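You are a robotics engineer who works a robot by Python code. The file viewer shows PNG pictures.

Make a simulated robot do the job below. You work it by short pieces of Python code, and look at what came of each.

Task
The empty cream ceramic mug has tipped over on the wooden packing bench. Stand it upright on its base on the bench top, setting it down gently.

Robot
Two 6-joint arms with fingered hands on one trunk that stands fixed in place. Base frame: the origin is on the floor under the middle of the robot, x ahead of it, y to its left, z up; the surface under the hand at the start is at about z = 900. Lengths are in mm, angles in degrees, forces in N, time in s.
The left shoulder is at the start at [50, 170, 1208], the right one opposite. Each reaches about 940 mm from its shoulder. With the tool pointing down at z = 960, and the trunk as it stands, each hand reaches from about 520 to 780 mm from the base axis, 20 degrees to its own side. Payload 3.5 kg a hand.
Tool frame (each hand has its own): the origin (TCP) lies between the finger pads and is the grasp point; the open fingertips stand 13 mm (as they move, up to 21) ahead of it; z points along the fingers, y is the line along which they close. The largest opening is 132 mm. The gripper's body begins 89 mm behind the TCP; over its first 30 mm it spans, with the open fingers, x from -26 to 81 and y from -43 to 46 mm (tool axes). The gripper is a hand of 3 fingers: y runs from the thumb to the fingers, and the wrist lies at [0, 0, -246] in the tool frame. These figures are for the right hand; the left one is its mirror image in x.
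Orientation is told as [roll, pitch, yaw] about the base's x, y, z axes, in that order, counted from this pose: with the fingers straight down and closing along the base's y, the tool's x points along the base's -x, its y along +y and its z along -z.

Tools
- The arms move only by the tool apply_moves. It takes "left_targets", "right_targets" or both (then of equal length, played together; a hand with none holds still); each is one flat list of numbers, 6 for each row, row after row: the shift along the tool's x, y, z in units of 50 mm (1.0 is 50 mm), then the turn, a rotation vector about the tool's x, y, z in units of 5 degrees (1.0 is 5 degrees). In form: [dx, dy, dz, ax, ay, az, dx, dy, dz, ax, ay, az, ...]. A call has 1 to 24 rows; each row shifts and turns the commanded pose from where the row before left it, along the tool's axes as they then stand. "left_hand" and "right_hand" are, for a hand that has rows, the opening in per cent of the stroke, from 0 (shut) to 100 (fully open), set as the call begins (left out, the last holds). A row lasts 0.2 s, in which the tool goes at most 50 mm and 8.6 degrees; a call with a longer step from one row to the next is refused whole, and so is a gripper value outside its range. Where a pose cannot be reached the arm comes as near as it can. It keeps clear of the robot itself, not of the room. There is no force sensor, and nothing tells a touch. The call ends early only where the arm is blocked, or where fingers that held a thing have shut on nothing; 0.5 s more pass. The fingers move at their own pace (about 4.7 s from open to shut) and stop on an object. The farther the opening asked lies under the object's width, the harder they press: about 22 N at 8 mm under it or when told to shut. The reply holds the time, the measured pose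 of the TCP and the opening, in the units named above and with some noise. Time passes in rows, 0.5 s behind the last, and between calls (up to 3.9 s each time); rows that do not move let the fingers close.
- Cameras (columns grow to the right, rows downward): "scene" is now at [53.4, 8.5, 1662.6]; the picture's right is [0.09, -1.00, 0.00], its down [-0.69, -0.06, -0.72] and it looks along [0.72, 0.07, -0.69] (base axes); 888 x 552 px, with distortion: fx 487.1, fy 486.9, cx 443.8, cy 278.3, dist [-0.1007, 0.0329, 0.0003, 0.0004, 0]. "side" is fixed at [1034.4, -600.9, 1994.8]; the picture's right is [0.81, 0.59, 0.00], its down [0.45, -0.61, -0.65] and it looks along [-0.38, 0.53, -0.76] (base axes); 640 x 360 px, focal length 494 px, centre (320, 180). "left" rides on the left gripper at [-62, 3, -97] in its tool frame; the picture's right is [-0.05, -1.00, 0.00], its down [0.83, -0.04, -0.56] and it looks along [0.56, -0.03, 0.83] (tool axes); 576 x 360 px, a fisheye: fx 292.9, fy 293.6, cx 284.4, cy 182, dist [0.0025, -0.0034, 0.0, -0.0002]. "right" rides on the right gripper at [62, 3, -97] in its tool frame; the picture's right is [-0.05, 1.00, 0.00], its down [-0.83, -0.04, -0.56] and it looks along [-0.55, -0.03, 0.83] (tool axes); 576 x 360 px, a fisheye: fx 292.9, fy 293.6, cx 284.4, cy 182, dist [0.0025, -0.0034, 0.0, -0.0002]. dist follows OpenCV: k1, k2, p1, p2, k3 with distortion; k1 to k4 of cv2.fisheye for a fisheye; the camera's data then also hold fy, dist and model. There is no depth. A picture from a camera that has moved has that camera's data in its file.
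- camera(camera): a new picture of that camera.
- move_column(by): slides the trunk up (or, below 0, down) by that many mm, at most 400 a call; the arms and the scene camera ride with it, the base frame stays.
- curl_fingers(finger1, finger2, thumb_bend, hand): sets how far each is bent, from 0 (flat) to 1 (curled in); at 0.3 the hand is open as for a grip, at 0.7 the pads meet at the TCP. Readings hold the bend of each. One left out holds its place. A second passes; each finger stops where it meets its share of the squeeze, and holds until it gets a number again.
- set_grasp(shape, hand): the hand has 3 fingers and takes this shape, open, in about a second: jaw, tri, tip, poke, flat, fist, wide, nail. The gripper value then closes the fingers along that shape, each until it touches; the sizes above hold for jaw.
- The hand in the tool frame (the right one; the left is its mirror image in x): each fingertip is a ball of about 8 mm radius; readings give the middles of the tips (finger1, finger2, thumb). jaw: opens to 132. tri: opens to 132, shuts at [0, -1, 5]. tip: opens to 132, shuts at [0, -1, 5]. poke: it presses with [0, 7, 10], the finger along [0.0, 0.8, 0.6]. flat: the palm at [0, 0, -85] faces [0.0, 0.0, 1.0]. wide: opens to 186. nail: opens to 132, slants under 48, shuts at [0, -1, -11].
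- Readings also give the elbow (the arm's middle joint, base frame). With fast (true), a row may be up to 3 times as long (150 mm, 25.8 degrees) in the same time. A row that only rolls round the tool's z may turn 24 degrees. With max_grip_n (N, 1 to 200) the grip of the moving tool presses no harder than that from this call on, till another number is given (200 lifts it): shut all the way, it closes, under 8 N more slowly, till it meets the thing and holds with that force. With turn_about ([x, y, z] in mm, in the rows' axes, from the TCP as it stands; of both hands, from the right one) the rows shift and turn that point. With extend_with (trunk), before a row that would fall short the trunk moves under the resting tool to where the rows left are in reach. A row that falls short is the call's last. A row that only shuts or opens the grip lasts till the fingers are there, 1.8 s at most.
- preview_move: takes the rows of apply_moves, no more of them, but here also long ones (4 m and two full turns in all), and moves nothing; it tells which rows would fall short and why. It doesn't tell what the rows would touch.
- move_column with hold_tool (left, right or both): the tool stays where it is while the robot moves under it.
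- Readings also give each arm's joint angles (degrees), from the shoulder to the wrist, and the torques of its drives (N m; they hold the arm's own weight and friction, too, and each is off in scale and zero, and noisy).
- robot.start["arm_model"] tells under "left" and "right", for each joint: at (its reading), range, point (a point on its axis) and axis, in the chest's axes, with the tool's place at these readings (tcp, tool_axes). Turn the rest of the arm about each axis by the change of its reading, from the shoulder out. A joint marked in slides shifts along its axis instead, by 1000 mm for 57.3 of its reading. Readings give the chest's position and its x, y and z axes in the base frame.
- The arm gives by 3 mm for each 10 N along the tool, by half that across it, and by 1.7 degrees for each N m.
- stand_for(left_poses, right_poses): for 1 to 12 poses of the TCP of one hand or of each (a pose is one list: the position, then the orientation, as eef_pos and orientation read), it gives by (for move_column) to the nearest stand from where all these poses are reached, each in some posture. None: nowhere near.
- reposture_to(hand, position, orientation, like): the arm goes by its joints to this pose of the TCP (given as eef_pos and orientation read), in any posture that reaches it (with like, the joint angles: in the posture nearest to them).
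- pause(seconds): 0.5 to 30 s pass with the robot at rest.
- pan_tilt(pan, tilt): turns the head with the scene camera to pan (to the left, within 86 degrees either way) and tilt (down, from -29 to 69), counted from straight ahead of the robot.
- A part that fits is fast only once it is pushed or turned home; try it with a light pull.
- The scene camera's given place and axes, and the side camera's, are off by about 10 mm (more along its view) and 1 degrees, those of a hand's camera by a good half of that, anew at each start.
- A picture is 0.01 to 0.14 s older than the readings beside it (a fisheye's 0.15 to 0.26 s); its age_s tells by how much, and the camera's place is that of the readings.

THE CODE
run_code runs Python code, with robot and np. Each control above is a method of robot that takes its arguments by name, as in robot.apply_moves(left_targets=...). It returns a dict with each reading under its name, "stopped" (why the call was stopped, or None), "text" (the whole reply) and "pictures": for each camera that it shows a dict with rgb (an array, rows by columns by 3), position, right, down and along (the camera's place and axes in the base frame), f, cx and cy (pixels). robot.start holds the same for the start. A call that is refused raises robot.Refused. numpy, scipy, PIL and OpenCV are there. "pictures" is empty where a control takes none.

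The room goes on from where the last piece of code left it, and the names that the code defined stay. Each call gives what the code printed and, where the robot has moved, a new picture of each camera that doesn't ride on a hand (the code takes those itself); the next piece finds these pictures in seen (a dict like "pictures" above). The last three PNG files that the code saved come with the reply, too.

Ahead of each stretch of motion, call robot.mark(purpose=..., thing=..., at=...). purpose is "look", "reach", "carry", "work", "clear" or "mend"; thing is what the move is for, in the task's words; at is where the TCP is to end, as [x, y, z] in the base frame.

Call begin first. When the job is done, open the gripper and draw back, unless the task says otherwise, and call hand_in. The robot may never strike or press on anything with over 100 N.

Request:
begin()

```text
The code runs in /workdir/runs/start0.
t: 0.0
left_eef_pos: [599.7, 300.2, 1229.1]
left_orientation: [0.2, -0.3, 0.0]
left_grip_width: 132.0
left_shape: jaw
left_bend: [0.3, 0.3, 0.3]
left_fingertips: [[-12.1, 73.5, 5.1], [11.3, 74.2, 5.2], [-0.6, -74.7, 4.3]]
left_joint angles: [13.2, 115.5, 0.0, 11.7, -0.1, -115.2, 76.7]
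left_joint torques: [-0.04, 14.04, 0.15, 10.34, -0.02, 0.05, -0.07]
left_elbow: [511.5, 277.3, 1431.7]
right_eef_pos: [603.2, -291.6, 1230.0]
right_orientation: [0.0, -0.3, 0.1]
right_grip_width: 131.9
right_shape: jaw
right_bend: [0.3, 0.3, 0.3]
right_fingertips: [[12.1, 73.6, 4.6], [-12.4, 74.5, 4.4], [-0.2, -74.8, 3.7]]
right_joint angles: [12.4, 115.4, 0.0, 11.8, 0.0, -115.2, -102.4]
right_joint torques: [1.42, 12.95, -0.59, 9.49, 0.0, 0.05, -0.05]
right_elbow: [516.4, -272.6, 1432.2]
trunk travel left (down, up): [-693.0, 17.0]
chest position: [-0.5, 0.1, 1207.3]
chest axes: [[1.0, 0.0, -0.0002], [0.0, 1.0, 0.0], [0.0002, 0.0, 1.0]]
head pan, tilt: [5.2, 43.6]
at 0 s; pictures: scene, side
```

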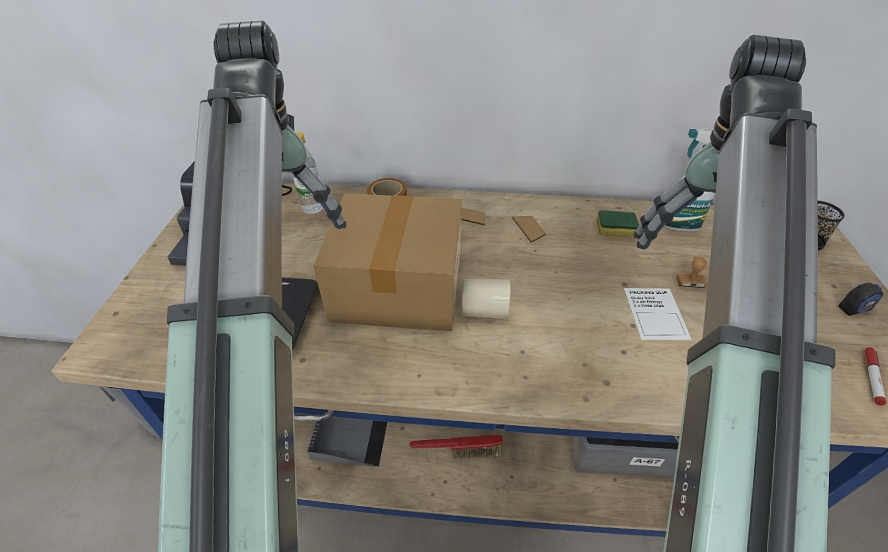

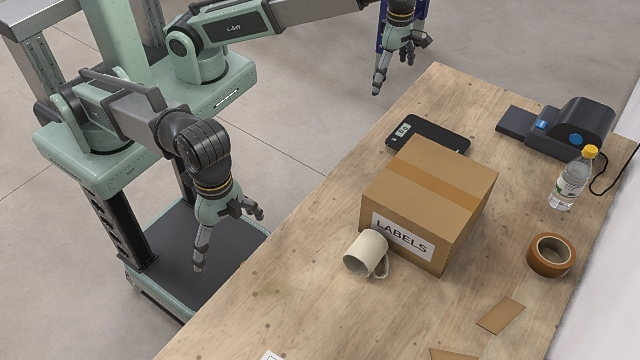

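```python
from PIL import Image
import cv2, json
S=robot.start
print(S.keys())
for k,p in S['pictures'].items():
    print(k,{a:b for a,b in p.items() if a!='rgb'})
print(json.dumps(S['arm_model'],default=str))
def crop(p,box,s,name):
    im=Image.fromarray(p['rgb']).crop(box); im=im.resize((im.width*s,im.height*s),Image.BICUBIC); im.save(name)
crop(S['pictures']['scene'],(440,255,540,335),10,'a.png')
crop(S['pictures']['side'],(325,210,415,295),10,'b.png')
```

```text
dict_keys(['stopped', 'text', 't', 'left_eef_pos', 'left_orientation', 'left_grip_width', 'left_shape', 'left_bend', 'left_fingertips', 'left_joint angles', 'left_joint torques', 'left_elbow', 'right_eef_pos', 'right_orientation', 'right_grip_width', 'right_shape', 'right_bend', 'right_fingertips', 'right_joint angles', 'right_joint torques', 'right_elbow', 'trunk travel left (down, up)', 'chest position', 'chest axes', 'head pan, tilt', 'pictures', 'arm_model'])
scene {'position': array([  53.4,    8.5, 1662.6]), 'right': array([ 0.0909, -0.9959,  0.    ]), 'down': array([-0.6868, -0.0627, -0.7242]), 'along': array([ 0.7212,  0.0659, -0.6896]), 'f': 487.1, 'cx': 443.8, 'cy': 278.3, 'fy': 486.9, 'dist': array([-0.1007,  0.0329,  0.0003,  0.0004,  0.    ]), 'model': 'radial', 'age_s': 0.026}
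right {'position': array([ 540.4, -287.8, 1327. ]), 'right': array([0.0507, 0.9987, 0.0013]), 'down': array([ 0.8288, -0.0428,  0.5578]), 'along': array([ 0.5571, -0.0271, -0.8299]), 'f': 292.9, 'cx': 284.4, 'cy': 182.0, 'fy': 293.6, 'dist': array([ 0.0025, -0.0034,  0.    , -0.0002]), 'model': 'fisheye', 'age_s': 0.206}
left {'position': array([ 663. ,  302.2, 1326.6]), 'right': array([ 0.0522, -0.9986, -0.0034]), 'down': array([-0.8324, -0.0455,  0.5524]), 'along': array([-0.5518, -0.026 , -0.8336]), 'f': 292.9, 'cx': 284.4, 'cy': 182.0, 'fy': 293.6, 'dist': array([ 0.0025, -0.0034,  0.    , -0.0002]), 'model': 'fisheye', 'age_s': 0.226}
side {'position': array([1034.4, -600.9, 1994.8]), 'right': array([0.8075, 0.5899, 0.    ]), 'down': array([ 0.4478, -0.613 , -0.651 ]), 'along': array([-0.384 ,  0.5256, -0.7591]), 'f': 494.5, 'cx': 320.0, 'cy': 180.0, 'age_s': 0.093}
{"left": {"at": [13.24, 115.46, 0.01, 11.67, -0.09, -115.17, 76.72], "range": [[-107.0, 107.0], [38.0, 138.0], [0.0, 0.0], [0.0, 16.0], [-164.0, 164.0], [-115.0, 115.0], [-172.0, 172.0]], "point": [[49.7, 170.0, -129.3], [49.7, 170.0, 0.7], [313.3, 232.0, 129.8], [509.9, 278.3, 226.0], [509.9, 278.3, 226.0], [597.8, 298.9, 269.0], [598.1, 299.1, 204.0]], "axis": [[-0.0002, 0.0, 1.0], [0.229, -0.9734, 0.0], [0.0, 0.0, 0.0], [0.8788, 0.2068, 0.4302], [-0.8788, -0.2068, -0.4302], [0.2297, -0.9733, -0.0013], [-0.005, -0.0025, 1.0]], "slides": [false, false, false, true, false, false, false], "tcp": [599.0, 299.6, 22.7], "tool_axes": [[-1.0, 0.0, -0.005], [0.0, 1.0, 0.0025], [0.005, 0.0025, -1.0]]}, "right": {"at": [12.39, 115.4, 0.0, 11.79, 0.03, -115.17, -102.38], "range": [[-107.0, 107.0], [38.0, 138.0], [0.0, 0.0], [0.0, 16.0], [-164.0, 164.0], [-115.0, 115.0], [-172.0, 172.0]], "point": [[49.7, -170.0, -129.3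], [49.7, -170.0, 0.7], [314.4, -228.2, 129.4], [513.6, -271.9, 226.3], [513.6, -271.9, 226.3], [601.8, -291.3, 269.2], [602.1, -291.3, 204.2]], "axis": [[0.0002, 0.0, -1.0], [-0.2146, -0.9767, -0.0001], [0.0, 0.0, 0.0], [0.8822, -0.1938, 0.4291], [0.8822, -0.1938, 0.4291], [-0.2144, -0.9768, -0.0005], [0.0042, -0.0004, -1.0]], "slides": [false, false, false, true, false, false, false], "tcp": [602.8, -291.4, 22.9], "tool_axes": [[-1.0, 0.0, -0.0042], [0.0, 1.0, -0.0004], [0.0042, -0.0004, -1.0]]}}
at 0 s; pictures: a.png, b.png
```

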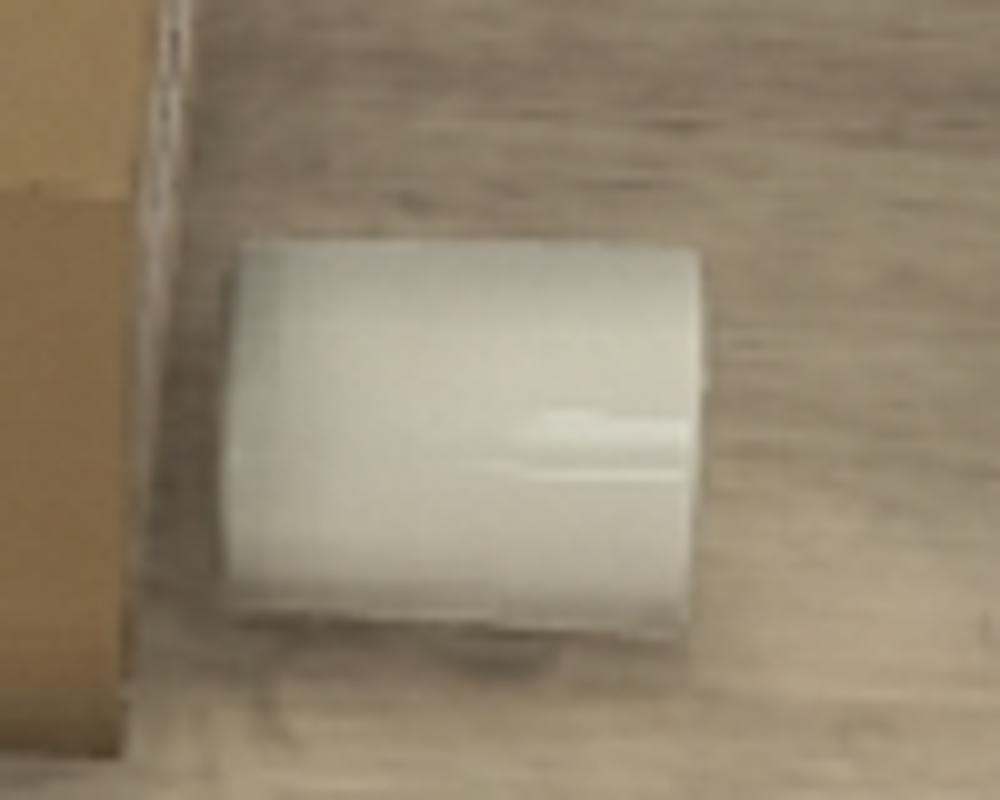

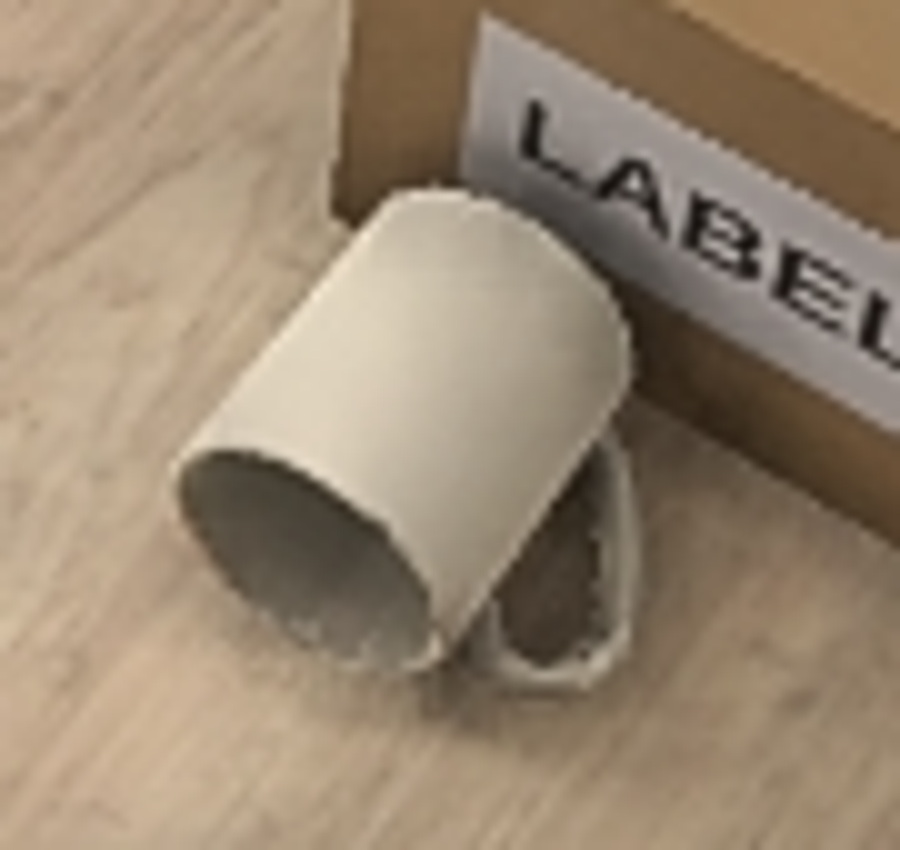

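```python
P=S['pictures']
for k in ('right','left'):
    crop(P[k],(0,0,576,360),2,k+'.png')
def ray(p,u,v):
    K=np.array([[p['f'],0,p['cx']],[0,p.get('fy',p['f']),p['cy']],[0,0,1]])
    pt=np.array([[[u,v]]],float)
    if p.get('model')=='fisheye': n=cv2.fisheye.undistortPoints(pt,K,np.array(p['dist']))[0,0]
    elif 'dist' in p: n=cv2.undistortPoints(pt,K,np.array(p['dist']))[0,0]
    else: n=np.array([(u-p['cx'])/p['f'],(v-p['cy'])/p['f']])
    d=p['right']*n[0]+p['down']*n[1]+p['along']
    return np.array(p['position']),d/np.linalg.norm(d)
def onz(p,u,v,z):
    o,d=ray(p,u,v); return o+d*(z-o[2])/d[2]
def proj(p,X):
    X=np.atleast_2d(X).astype(float)-p['position']
    C=np.stack([X@p['right'],X@p['down'],X@p['along']],1)
    K=np.array([[p['f'],0,p['cx']],[0,p.get('fy',p['f']),p['cy']],[0,0,1]])
    if p.get('model')=='fisheye': return cv2.fisheye.projectPoints(C[None],np.zeros(3),np.zeros(3),K,np.array(p['dist']))[0][0]
    return cv2.projectPoints(C,np.zeros(3),np.zeros(3),K,np.array(p.get('dist',np.zeros(5))))[0][:,0]
def tri(*obs):
    A=np.zeros((3,3));b=np.zeros(3);R=[]
    for p,u,v in obs:
        o,d=ray(p,u,v);M=np.eye(3)-np.outer(d,d);A+=M;b+=M@o;R.append((o,M))
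    X=np.linalg.solve(A,b);return X.round(1),[round(float(np.linalg.norm(M@(X-o))),1) for o,M in R]
sc,sd=P['scene'],P['side']
print('box near right bottom',tri((sc,452,330.5),(sd,358.5,231.5)))
print('box near right top',tri((sc,453.5,274.5),(sd,360.5,194)))
print('box far right top',tri((sc,461.5,198.5),(sd,451,245)))
print('box far left top',tri((sc,344,194.5),(sd,498.5,173)))
print('box near left top',tri((sc,314.5,265),(sd,416,132.5)))
print('table corner',tri((sc,53,371),(sd,436,61.5)))
print('mouth centre',tri((sc,509.3,299),(sd,355.8,265.8)))
crop(sc,(280,160,620,440),3,'a.png')
```

```text
box near right bottom (array([678.7,  51.9, 926. ]), [3.2, 3.2])
box near right top (array([ 675.2,   50.3, 1080.8]), [2.6, 2.6])
box far right top (array([ 913.3,   50.5, 1077.7]), [1.3, 1.3])
box far left top (array([ 912.7,  307. , 1076.8]), [5.0, 5.0])
box near left top (array([ 680.3,  305.3, 1082.2]), [7.0, 7.0])
table corner (array([503.1, 815.6, 928.6]), [10.3, 10.3])
mouth centre (array([740. , -57.7, 962.8]), [3.4, 3.4])
at 0 s; pictures: right.png, left.png, a.png
```

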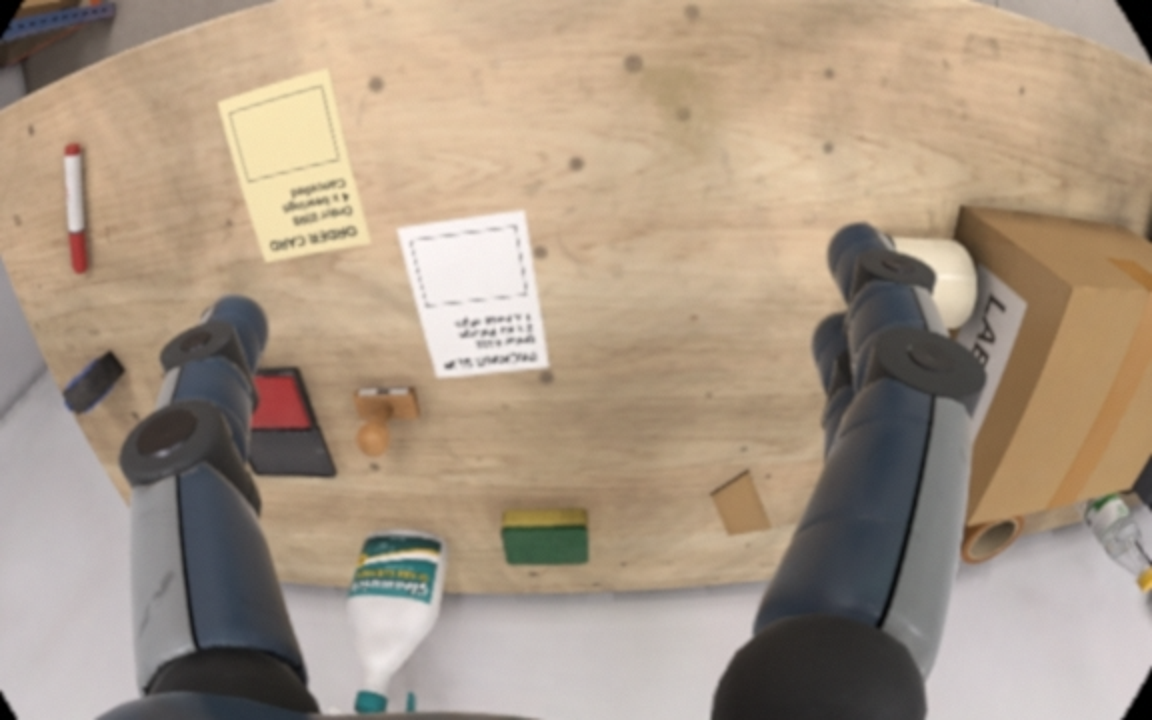

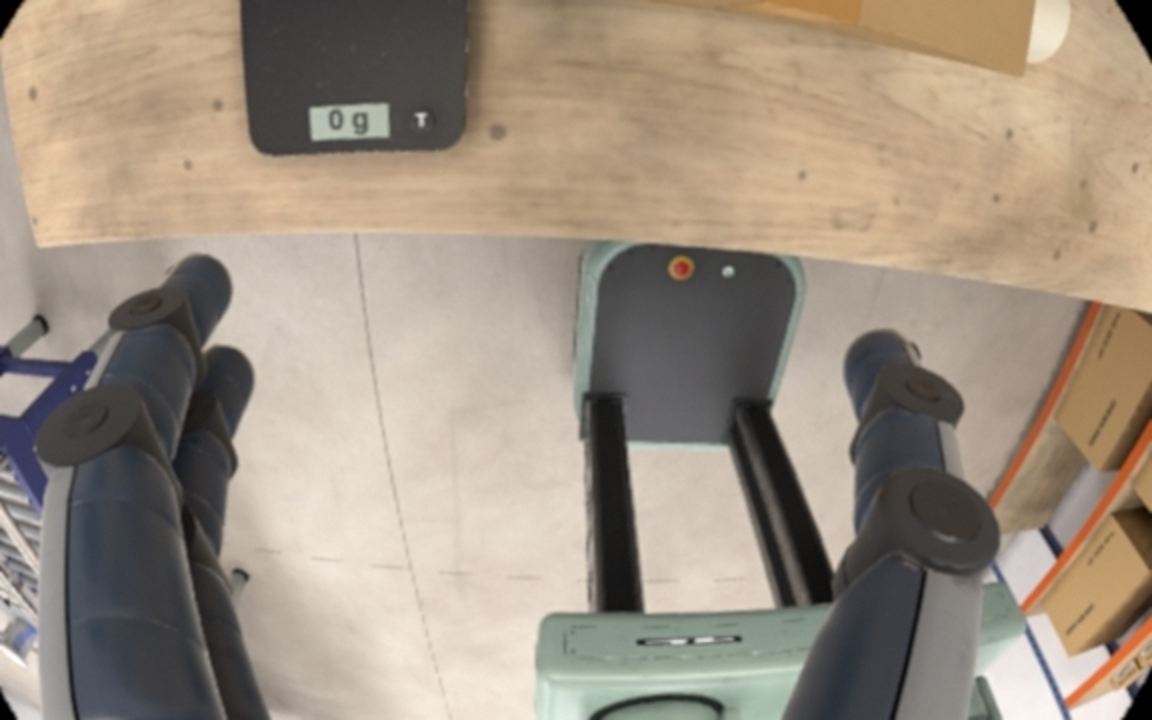

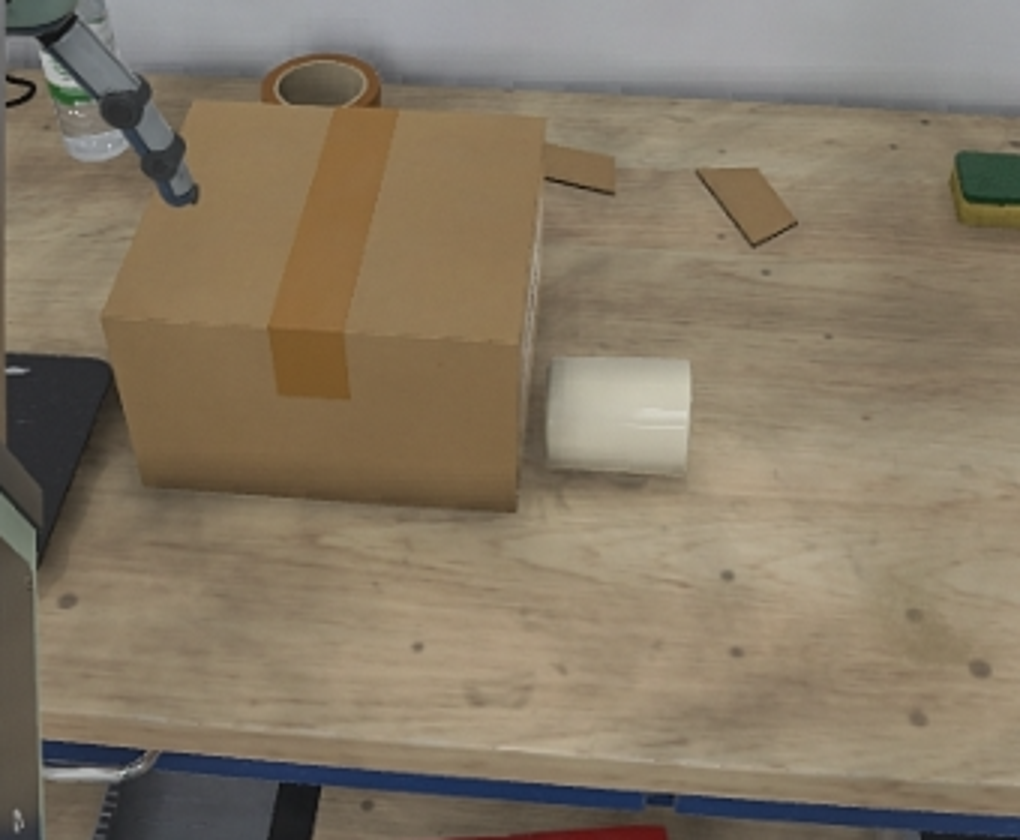

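```python
def snap(cam,n=4):
    ims=[];pos=[];ax=[];rs=[]
    for i in range(n):
        r=robot.camera(camera=cam); p=r['pictures'][cam]; ims.append(p['rgb'].astype(float)); pos.append(p['position']); ax.append([p['right'],p['down'],p['along']]); rs.append(r)
    q=dict(p); q['rgb']=np.mean(ims,0).round().astype(np.uint8); q['position']=np.mean(pos,0)
    U,_,Vt=np.linalg.svd(np.mean(ax,0)); A=U@Vt; q['right'],q['down'],q['along']=A; q['cam']=cam
    return q
V={}
for c in ('scene','side','right','left'): V[c+'0']=snap(c)
r=robot.camera(camera='right'); print(r.keys()); print(r['text'])
def ortho(p,z,x0=480,x1=1180,y0=-700,y1=500,res=1.0):
    xs=np.arange(x1,x0,-res);ys=np.arange(y1,y0,-res)
    G=np.stack(np.meshgrid(xs,ys,indexing='ij'),-1).reshape(-1,2)
    X=np.c_[G,np.full(len(G),z)]
    uv=fproj(p,X).reshape(len(xs),len(ys),2).astype(np.float32)
    return cv2.remap(p['rgb'],uv[...,0],uv[...,1],cv2.INTER_CUBIC)
def fproj(p,X):
    X=np.atleast_2d(X).astype(float)-p['position']
    x,y,z=X@p['right'],X@p['down'],X@p['along']
    if p.get('model')=='fisheye':
        r=np.hypot(x,y)+1e-9;t=np.arctan2(r,z);k=p['dist'];td=t*(1+k[0]*t**2+k[1]*t**4+k[2]*t**6+k[3]*t**8)
        a,b=x/r*td,y/r*td
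    else:
        a,b=x/z,y/z
        if 'dist' in p:
            k=p['dist'];r2=a*a+b*b;f=1+k[0]*r2+k[1]*r2*r2+k[4]*r2**3
            a,b=a*f+2*k[2]*a*b+k[3]*(r2+2*a*a),b*f+k[2]*(r2+2*b*b)+2*k[3]*a*b
    return np.stack([a*p['f']+p['cx'],b*p.get('fy',p['f'])+p['cy']],1)
for c in ('scene','side','right'):
    Image.fromarray(ortho(V[c+'0'],922)).save('o_'+c+'.png')
```

```text
dict_keys(['stopped', 'text', 'taken', 'pictures'])
taken
at 0 s; pictures: o_scene.png, o_side.png, o_right.png
```

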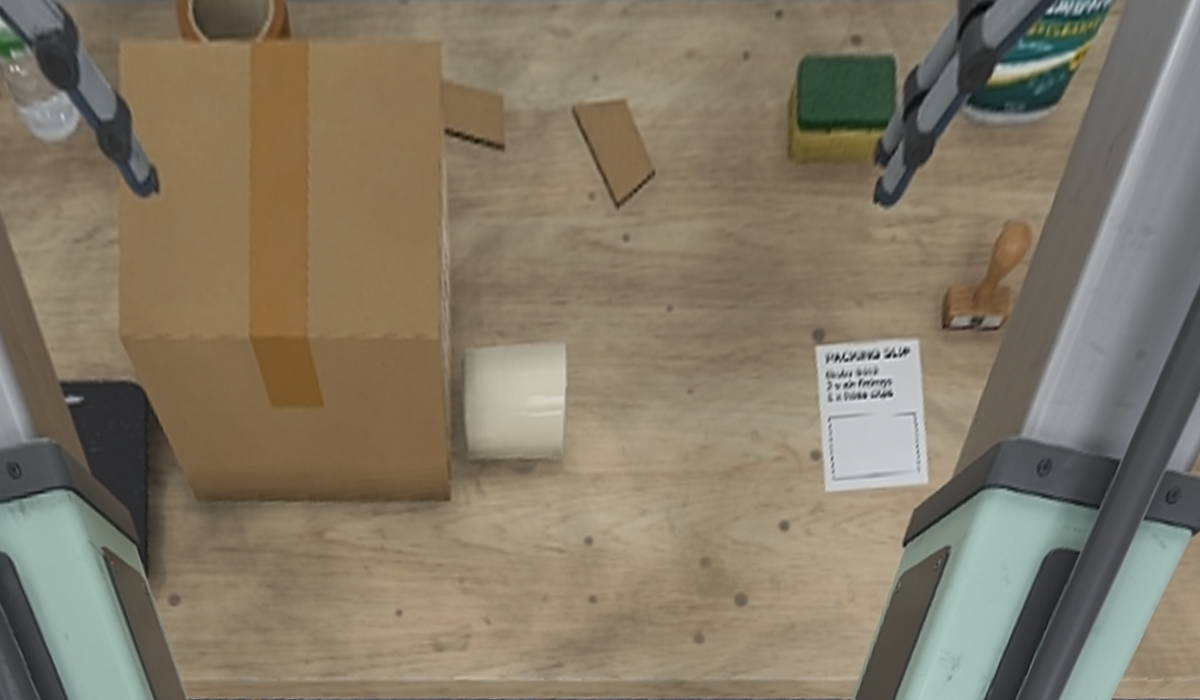

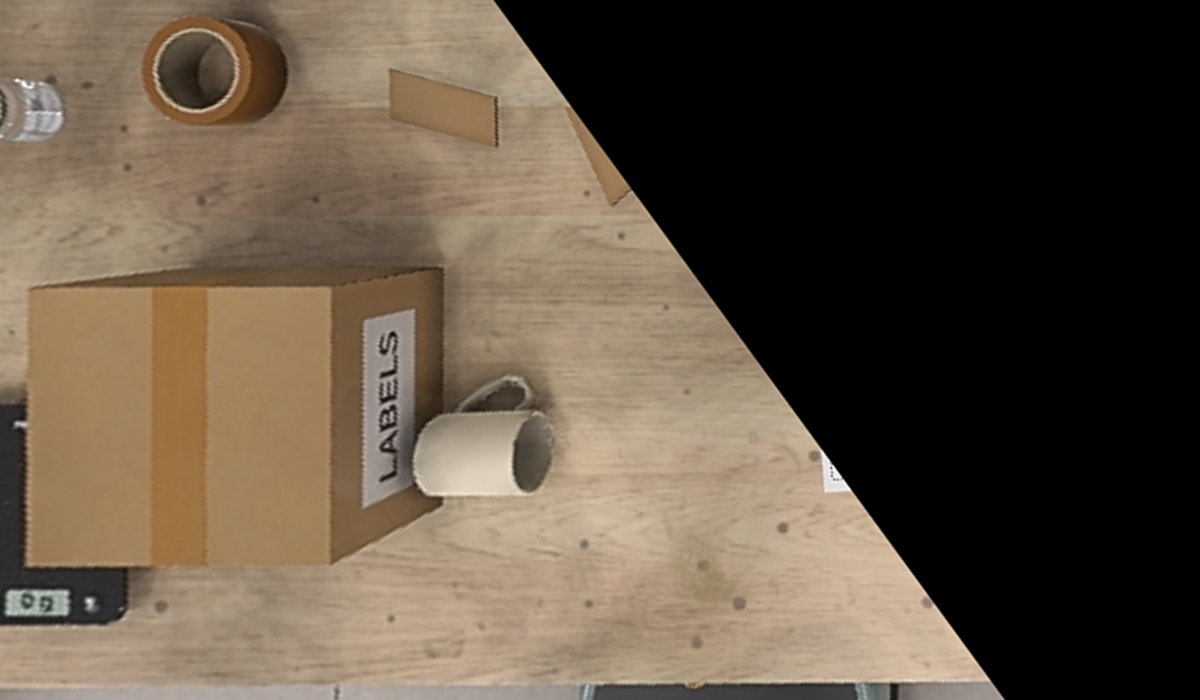

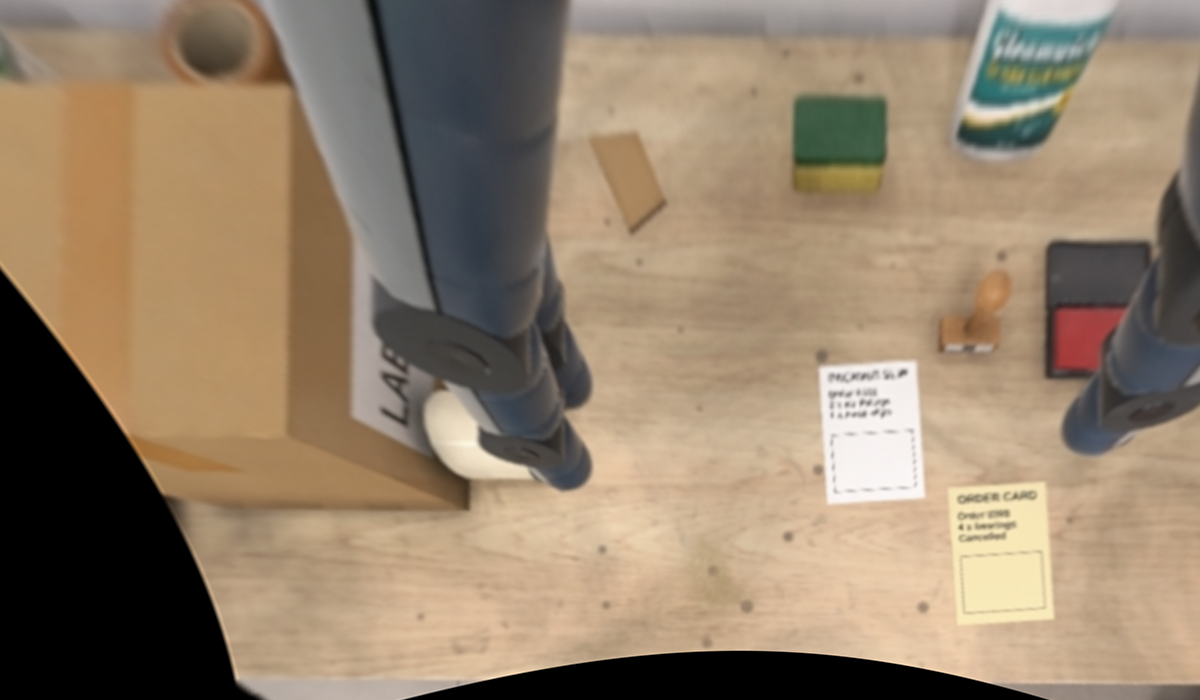

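```python
Image.fromarray(ortho(V['left0'],900)).save('o_left.png')
from scipy.optimize import least_squares
from scipy.spatial.transform import Rotation as Rot
from scipy import ndimage as ndi
def blob(p,X,z,win=7,sig=3.0):
    # dark knot near X on plane z -> pixel
    h=26;res=.5
    im=ortho(p,z,X[0]-h,X[0]+h,X[1]-h,X[1]+h,res).astype(float).mean(2)
    d=ndi.gaussian_filter(im,sig/res)-ndi.gaussian_filter(im,1.6*sig/res)
    c=int(h/res);w=int(win/res);sub=d[c-w:c+w+1,c-w:c+w+1]
    i,j=np.unravel_index(sub.argmin(),sub.shape);i+=c-w;j+=c-w
    di=.5*(d[i-1,j]-d[i+1,j])/(d[i-1,j]-2*d[i,j]+d[i+1,j]+1e-9);dj=.5*(d[i,j-1]-d[i,j+1])/(d[i,j-1]-2*d[i,j]+d[i,j+1]+1e-9)
    Y=np.array([X[0]+h-(i+np.clip(di,-1,1))*res,X[1]+h-(j+np.clip(dj,-1,1))*res,z])
    return fproj(p,Y)[0],Y,d[i,j]
def o2w(c,r,z=922): return np.array([1180-r,500-c,z],float)
K0={'k1':dict(scene=(588,541),side=(584,544),right=(602,549)),
'k2':dict(scene=(593,599),side=(588,604),right=(606,605)),
'k3':dict(scene=(741,600),side=(739,603),right=(747,607)),
'k4':dict(scene=(784,526),side=(783,528),right=(788,537)),
'k5':dict(scene=(705,563),side=(703,566),right=(713,571)),
'k6':dict(scene=(699,638),side=(696,643),right=(707,642)),
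'k7':dict(scene=(399,612),side=(391,619),right=(421,617)),
'k8':dict(scene=(174,600),side=(161,607)),
'k9':dict(scene=(626,238),side=(621,236),right=(639,262)),
'k10':dict(scene=(669,308),side=(666,307),right=(681,329)),
'k11':dict(scene=(690,392),side=(687,392),right=(699,408)),
'k12':dict(scene=(592,196),side=(587,193),right=(607,222)),
'k13':dict(scene=(746,56),right=(754,92)),
'k14':dict(side=(927,603),right=(923,607)),
}
OBS=[]
for k,d in K0.items():
    for c,(a,b) in d.items():
        uv,Y,s=blob(V[c+'0'],o2w(a,b),922,win=3)
        if (k,c) in (('k6','right'),('k14','side')): uv=fproj(V[c+'0'],o2w(a,b))[0]
        OBS.append((k,c+'0',uv,0.3)); print(k,c,(Y-o2w(a,b)).round(1)[:2],round(s,1))
crop(V['right0'],(380,80,576,300),5,'a.png')
im=np.hstack([cv2.resize(V['scene0']['rgb'][195:260,620:685],None,fx=8,fy=8,interpolation=cv2.INTER_CUBIC),cv2.resize(V['scene0']['rgb'][175:240,300:365],None,fx=8,fy=8,interpolation=cv2.INTER_CUBIC)])
Image.fromarray(im).save('b.png')
```

```text
k1 scene [ 0.4 -0.2] -12.8
k1 side [0.2 0.1] -15.4
k1 right [-0.2  0.1] -12.2
k2 scene [-0.1  0.5] -10.6
k2 side [ 0.6 -0.4] -13.3
k2 right [0.2 0.2] -10.2
k3 scene [-0.7 -0.1] -9.9
k3 side [-1.9 -0.1] -10.9
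k3 right [0.1 0.2] -11.3
k4 scene [0.4 0.3] -16.7
k4 side [0.4 0.7] -19.0
k4 right [0.8 0.3] -17.2
k5 scene [1.5 0.8] -7.6
k5 side [1.2 1.3] -8.8
k5 right [1.1 0.7] -8.0
k6 scene [-0.5  0.5] -9.3
k6 side [-0.1 -0.4] -11.1
k6 right [1.9 0.9] -6.4
k7 scene [-0.4  0.4] -10.5
k7 side [0.7 0.3] -12.9
k7 right [0.8 0.6] -8.3
k8 scene [ 0.2 -0.1] -10.9
k8 side [0.6 0.6] -12.8
k9 scene [0.7 0.5] -10.1
k9 side [ 0.5 -0.1] -11.9
k9 right [ 0.5 -0. ] -6.2
k10 scene [ 0.4 -0.3] -6.9
k10 side [0.3 0.3] -7.7
k10 right [0.2 0.9] -4.4
k11 scene [1.3 0.1] -5.3
k11 side [0.8 0.4] -7.0
k11 right [ 0.4 -0.2] -4.7
k12 scene [0.7 0.5] -8.2
k12 side [0.1 0.5] -10.1
k12 right [0.5 0. ] -6.0
k13 scene [0.7 0.4] -8.8
k13 right [0.2 0.6] -5.7
k14 side [-0.9  2.5] -4.4
k14 right [0.  0.3] -16.3
at 0 s; pictures: o_left.png, a.png, b.png
```

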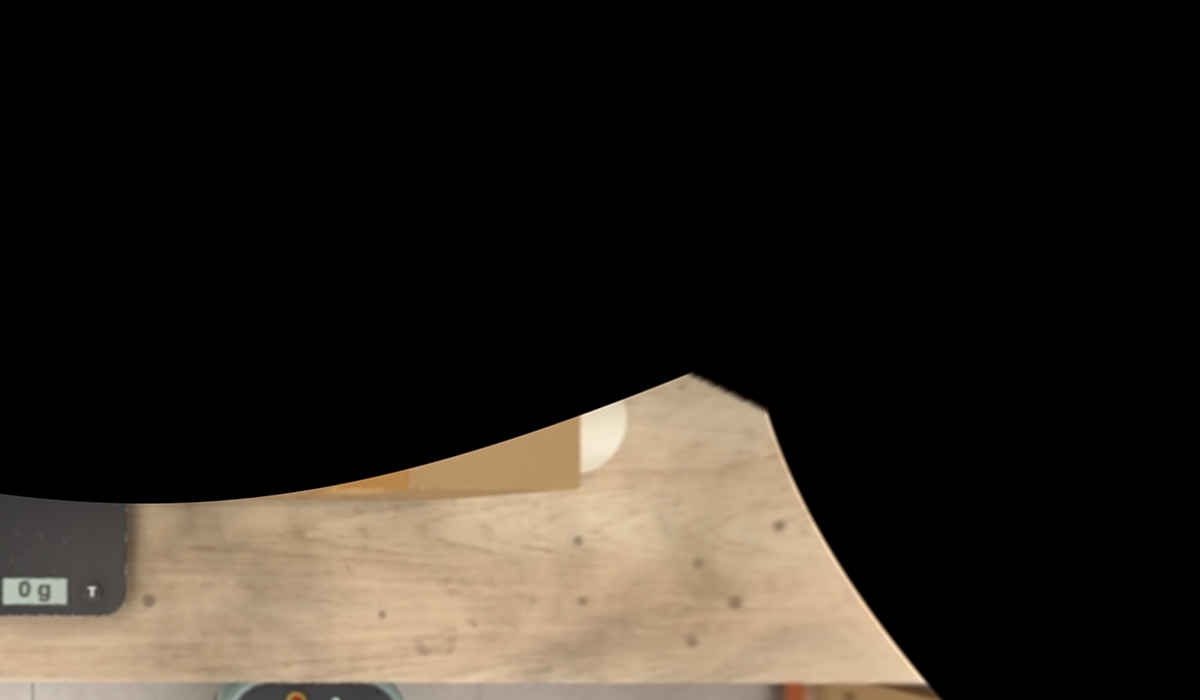

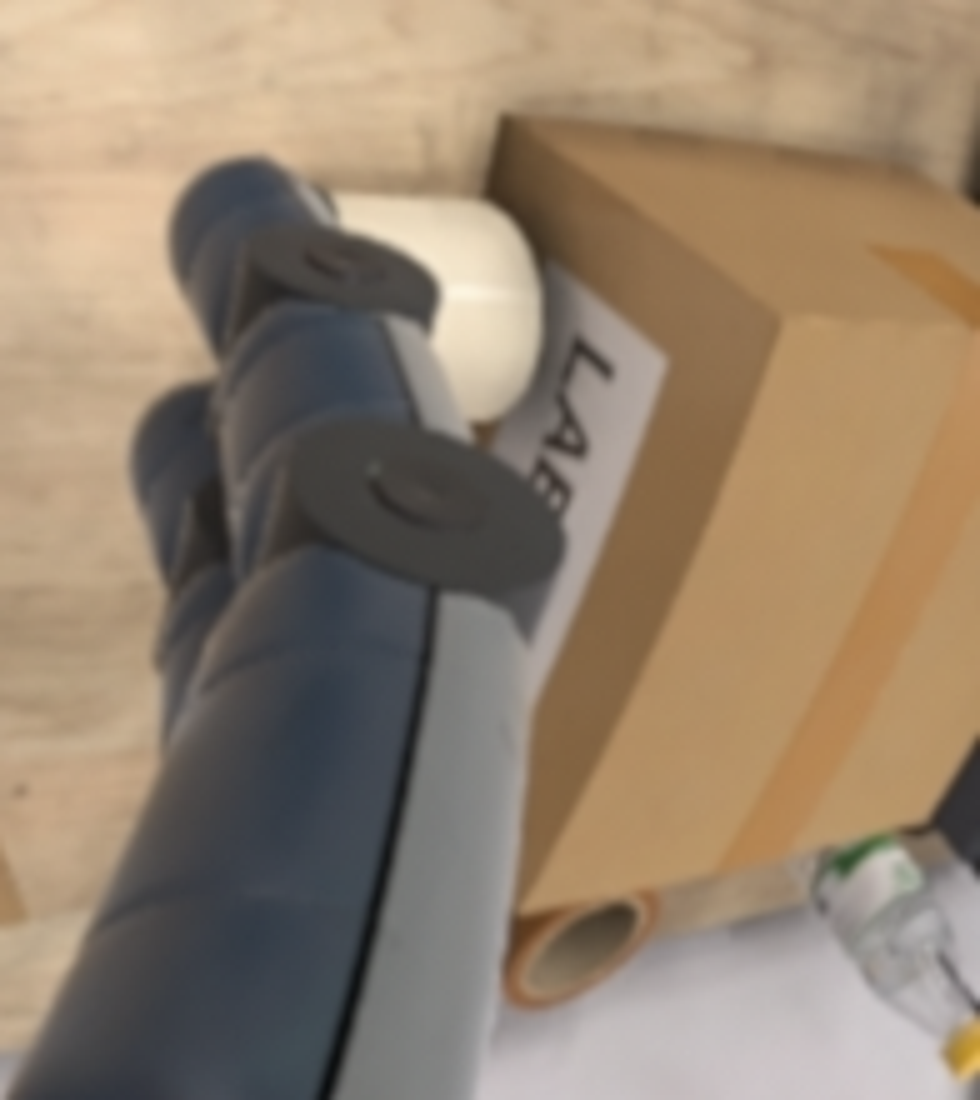

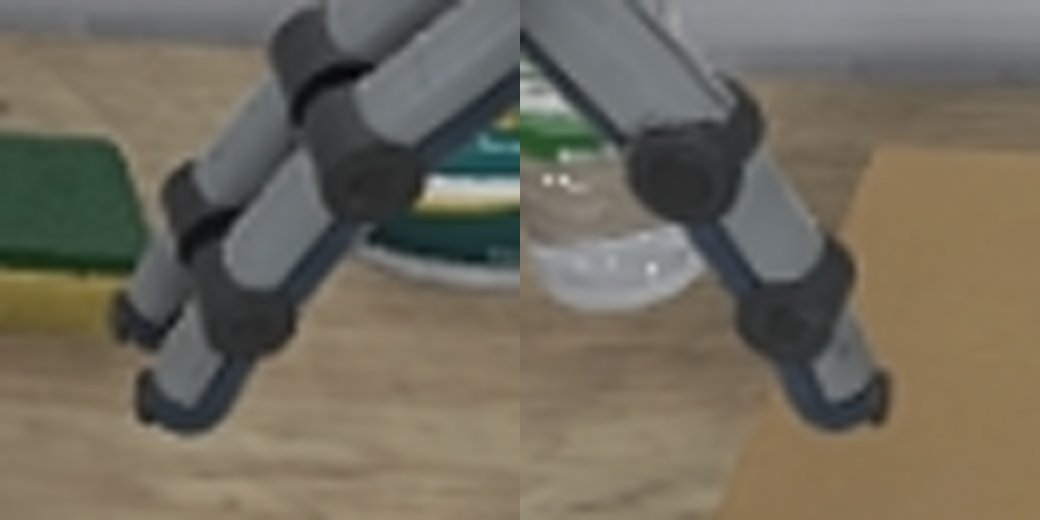

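```python
for k,(a,b) in dict(k1=(578,541),k2=(583,601),k3=(735,603),k4=(779,526),k5=(698,563),k6=(692,641),k7=(382,614),k8=(149,601)).items():
    uv,Y,s=blob(V['left0'],o2w(a,b,900),900,win=3);OBS.append((k,'left0',uv,0.3))
R0=np.diag([-1.,1,-1])
def Rof(o): return Rot.from_euler('xyz',o,degrees=True).as_matrix()@R0
def oof(R): return Rot.from_matrix(R@R0.T).as_euler('xyz',degrees=True)
def tips(r,h): return np.array(r[h+'_eef_pos'])+np.array(r[h+'_fingertips'])@Rof(r[h+'_orientation']).T
def view(p,box,s,pts=None,lines=None):
    x0,y0,x1,y1=box
    im=cv2.resize(p['rgb'][y0:y1,x0:x1],None,fx=s,fy=s,interpolation=cv2.INTER_CUBIC).copy()
    f=lambda X:((fproj(p,X)-[x0,y0]+.5)*s-.5)
    if pts is not None:
        for u in f(pts): cv2.circle(im,tuple(int(round(a)) for a in u),2,(255,0,0),-1)
    for L in lines or []:
        cv2.polylines(im,[(f(L)*16).round().astype(np.int32)],False,(255,0,0),1,cv2.LINE_AA,4)
    return im
def ball(p,X,r=8):
    d=X-p['position'];d/=np.linalg.norm(d);a=np.cross(d,[1,.3,.2]);a/=np.linalg.norm(a);b=np.cross(d,a);t=np.linspace(0,2*np.pi,40)[:,None]
    return X+r*(np.cos(t)*a+np.sin(t)*b)
TR,TL=tips(S,'right'),tips(S,'left')
def tv(p,box,s): return view(p,box,s,np.r_[TR,TL],[ball(p,X) for X in np.r_[TR,TL]])
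Image.fromarray(np.hstack([tv(V['side0'],(180,190,280,290),7),tv(V['side0'],(350,10,450,110),7)])).save('a.png')
Image.fromarray(np.hstack([tv(V['scene0'],(620,195,685,260),8),tv(V['scene0'],(300,175,365,240),8)])).save('b.png')
Image.fromarray(np.vstack([np.hstack([tv(V['right0'],(60,100,180,220),5),tv(V['right0'],(380,100,500,220),5)]),np.hstack([tv(V['left0'],(60,100,180,220),5),tv(V['left0'],(380,100,500,220),5)])])).save('c.png')
for c in V: print(c,fproj(V[c],np.r_[TR,TL]).round(1).tolist())
```

```text
scene0 [[639.0, 251.1], [635.0, 239.9], [739.8, 251.6], [238.8, 220.0], [232.2, 229.5], [330.6, 229.3]]
side0 [[251.6, 215.0], [261.6, 220.7], [201.2, 272.8], [411.8, 68.1], [403.9, 64.7], [377.1, 96.8]]
right0 [[452.6, 140.5], [442.5, 187.7], [120.9, 181.0], [692.6, 165.7], [697.0, 153.4], [681.4, 159.3]]
left0 [[664.8, 202.4], [672.2, 187.6], [682.1, 196.7], [114.3, 142.3], [124.6, 186.6], [443.9, 180.4]]
at 0 s; pictures: a.png, b.png, c.png
```

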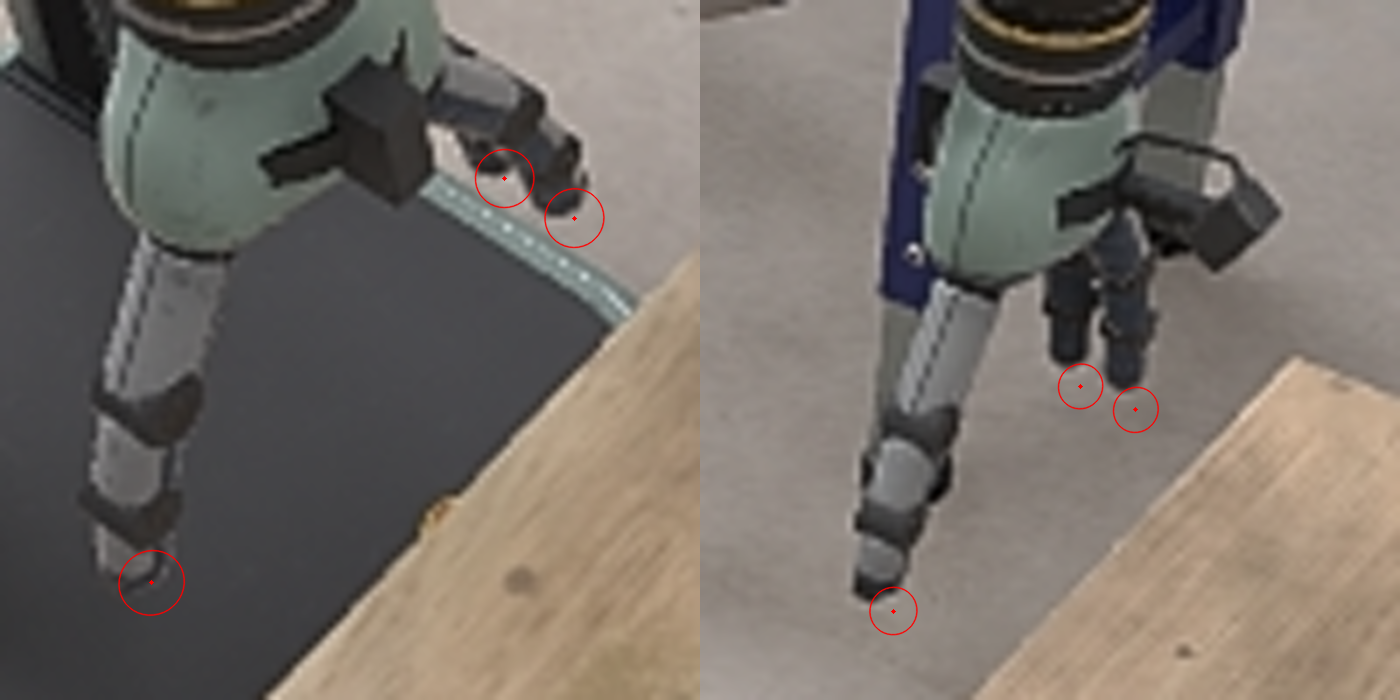

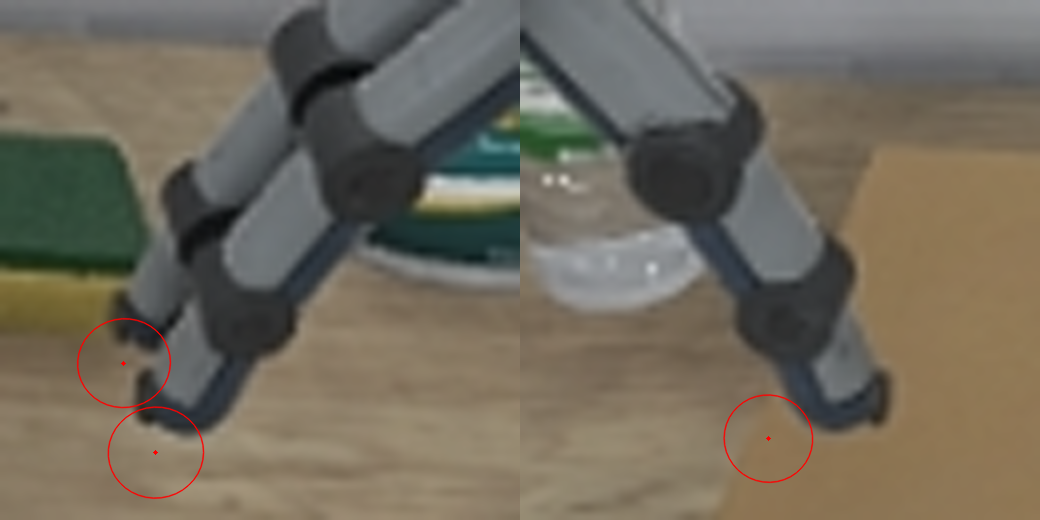

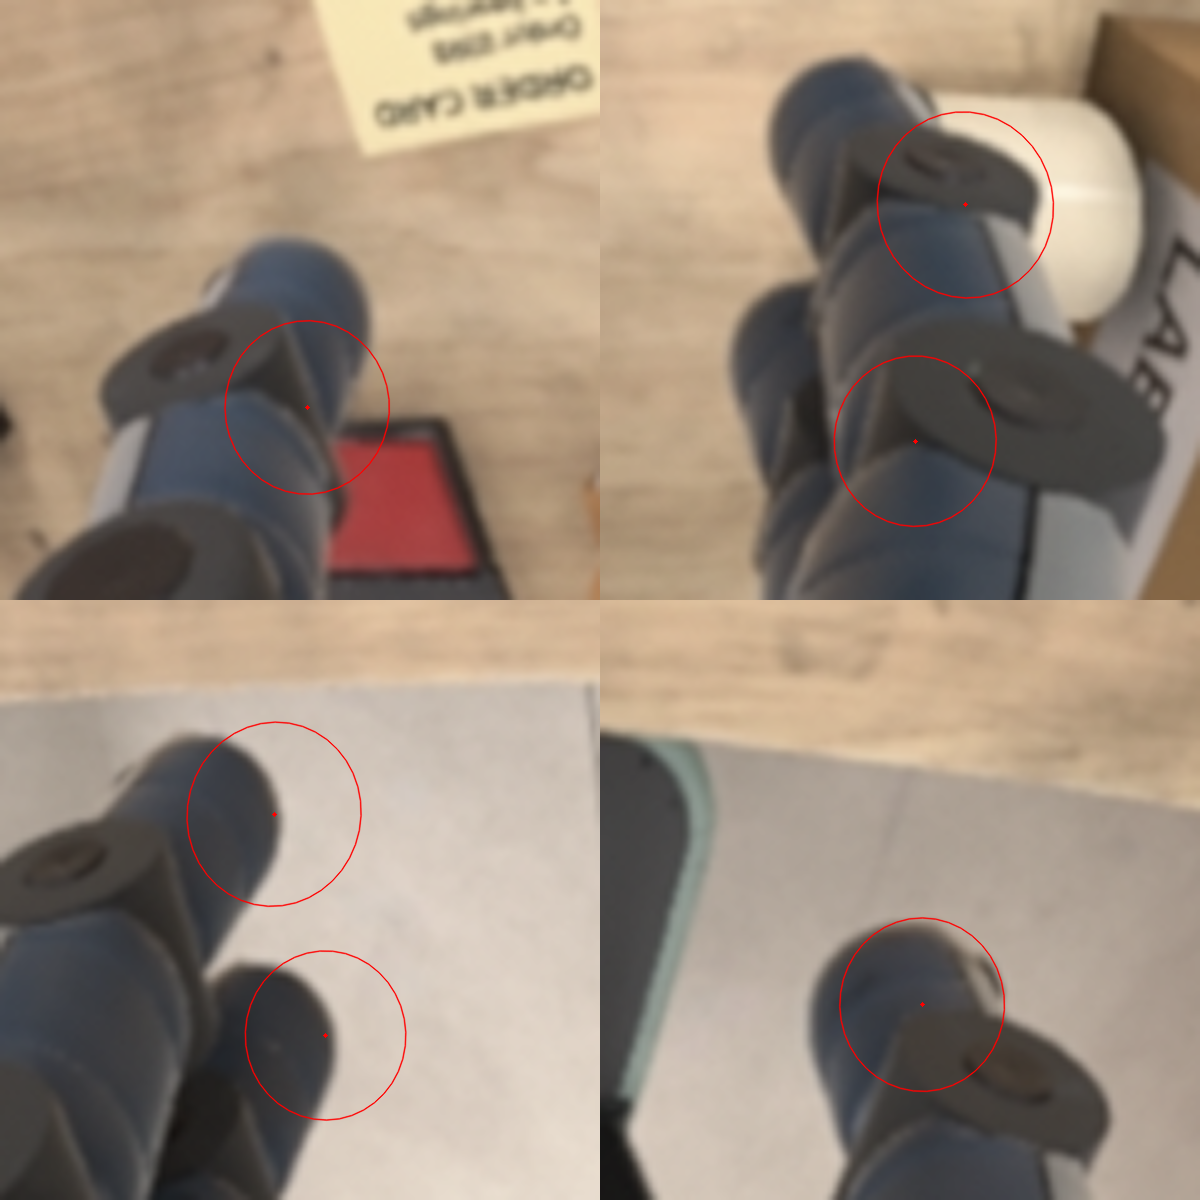

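```python
FIX=[('right0',TR[2],(117.3,164.3),3),('right0',TR[0],(430.9,129.3),3),('right0',TR[1],(421.9,172.9),3),
('left0',TL[0],(98.1,144.9),3),('left0',TL[1],(110.7,188.7),3),('left0',TL[2],(437.7,181.5),3),
('side0',TR[2],(198.4,269.5),1),('side0',TR[1],(259.2,216.4),1),('side0',TR[0],(249.5,210.6),1),
('side0',TL[2],(374.6,92.1),1),('side0',TL[0],(410.1,62.1),1),('side0',TL[1],(402.2,58.8),1),
('scene0',TR[0],(643,243.3),1),('scene0',TL[2],(339,223.1),1)]
OBS+= [('B1','scene0',(453,274.5),.7),('B1','side0',fproj(V['side0'],o2w(331,565))[0],.7),('B1','right0',(535.6,143.2),.7),('B1','left0',fproj(V['left0'],o2w(580,488,900))[0],.7),
('B2','scene0',fproj(V['scene0'],o2w(441,42))[0],.7),('B2','side0',fproj(V['side0'],o2w(332,287))[0],.7),('B2','right0',(483,262.5),1),
('kb','scene0',fproj(V['scene0'],o2w(450,499))[0],.7),('kb','side0',fproj(V['side0'],o2w(443,505))[0],1),('kb','right0',(480,102.5),.7)]
CAMS=['scene','side','right','left']
def corr(p,e):
    q=dict(p);A=np.array([p['right'],p['down'],p['along']]).T
    q['position']=p['position']+A@e[:3];B=A@Rot.from_rotvec(np.radians(e[3:6])).as_matrix()
    q['right'],q['down'],q['along']=B.T;return q
def BA(verbose=True):
    global E,ZT,PT,C
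    names=sorted({o[0] for o in OBS});vs=list(V)
    x0=[np.zeros(24),[900.],np.zeros(6*len(vs))]
    for n in names:
        ob=[(V[v],*uv) for k,v,uv,s in OBS if k==n]
        x0.append(onz(*ob[0],900) if n[0]=='k' else tri(*ob)[0])
    x0=np.concatenate(x0);n0=25+6*len(vs)
    def un(x):
        E={c:x[6*i:6*i+6] for i,c in enumerate(CAMS)}
        C={v:corr(V[v],E[V[v]['cam']]+x[25+6*i:31+6*i]) for i,v in enumerate(vs)}
        return E,x[24],{n:x[n0+3*i:n0+3*i+3] for i,n in enumerate(names)},C
    def res(x):
        E,z,PT,C=un(x);r=[]
        for v in vs:
            ob=[o for o in OBS if o[1]==v]
            if ob: r.append(((fproj(C[v],np.array([PT[o[0]] for o in ob]))-np.array([o[2] for o in ob]))/np.array([o[3] for o in ob])[:,None]).ravel())
        for v,X,uv,s in FIX: r.append((fproj(C[v],X)[0]-uv)/s)
        for c in CAMS: r.append(E[c]/(np.array([7,7,12,.7,.7,.7]) if c in('scene','side') else np.array([4,4,6,.45,.45,.45])))
        for i,v in enumerate(vs): r.append(x[25+6*i:31+6*i]/(np.array([.4,.4,.4,.08,.08,.08])*(0.05 if V[v]['cam']=='side' else 1)))
        r.append([(PT[n][2]-z)/.1 for n in names if n[0]=='k'])
        return np.concatenate(r)
    s=least_squares(res,x0,loss='soft_l1',f_scale=2.)
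    E,ZT,PT,C=un(s.x);cov=np.linalg.inv(s.jac.T@s.jac)
    if verbose:
        print('ZT',round(ZT,2),'+-',round(cov[24,24]**.5,2),'rms',np.sqrt(np.mean(s.fun**2)).round(2))
        for c in CAMS: print(c,E[c].round(2))
        for k,v,uv,sg in OBS:
            e=fproj(C[v],PT[k])[0]-uv
            if np.abs(e).max()>3*sg: print('out',k,v,e.round(1))
BA()
for v,X,uv,s in FIX: print(v,(fproj(C[v],X)[0]-uv).round(1))
print({k:v.round(1).tolist() for k,v in PT.items()})
```

```text
ZT 900.86 +- 1.36 rms 0.38
scene [-7.51 10.   -9.2  -0.03 -0.19  0.12]
side [-1.06  0.91  6.2  -0.51  0.29  0.09]
right [ 6.9   6.15 -8.02 -0.23  0.06 -0.25]
left [ 5.1  -0.69  3.76  0.09  0.17  0.03]
right0 [0.3 2.4]
right0 [-1.  -1.4]
right0 [0.4 1.4]
left0 [ 1.3 -0.9]
left0 [ 0.2 -0. ]
left0 [0.1 0.8]
side0 [ 0.2 -0.8]
side0 [ 0.1 -0.2]
side0 [-0.3 -0.1]
side0 [ 0.7 -0.7]
side0 [-0.   0.4]
side0 [-0.1  0.3]
scene0 [0.3 0.4]
scene0 [-0.4  0.1]
{'B1': [680.3, 60.1, 1060.0], 'B2': [919.3, 59.3, 1060.6], 'k1': [639.9, -81.0, 900.9], 'k10': [878.6, -163.9, 900.9], 'k11': [793.2, -184.9, 900.9], 'k12': [994.2, -84.1, 900.9], 'k13': [1136.4, -241.7, 900.9], 'k14': [578.8, -427.0, 900.9], 'k2': [579.9, -85.5, 900.9], 'k3': [578.1, -237.5, 900.9], 'k4': [654.8, -281.2, 900.9], 'k5': [618.0, -200.0, 900.9], 'k6': [539.8, -194.5, 900.9], 'k7': [566.6, 113.5, 900.9], 'k8': [579.9, 344.4, 900.9], 'k9': [950.9, -119.0, 900.9], 'kb': [681.7, 61.6, 900.9]}
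at 0 s; pictures: none, as the robot has not moved
```

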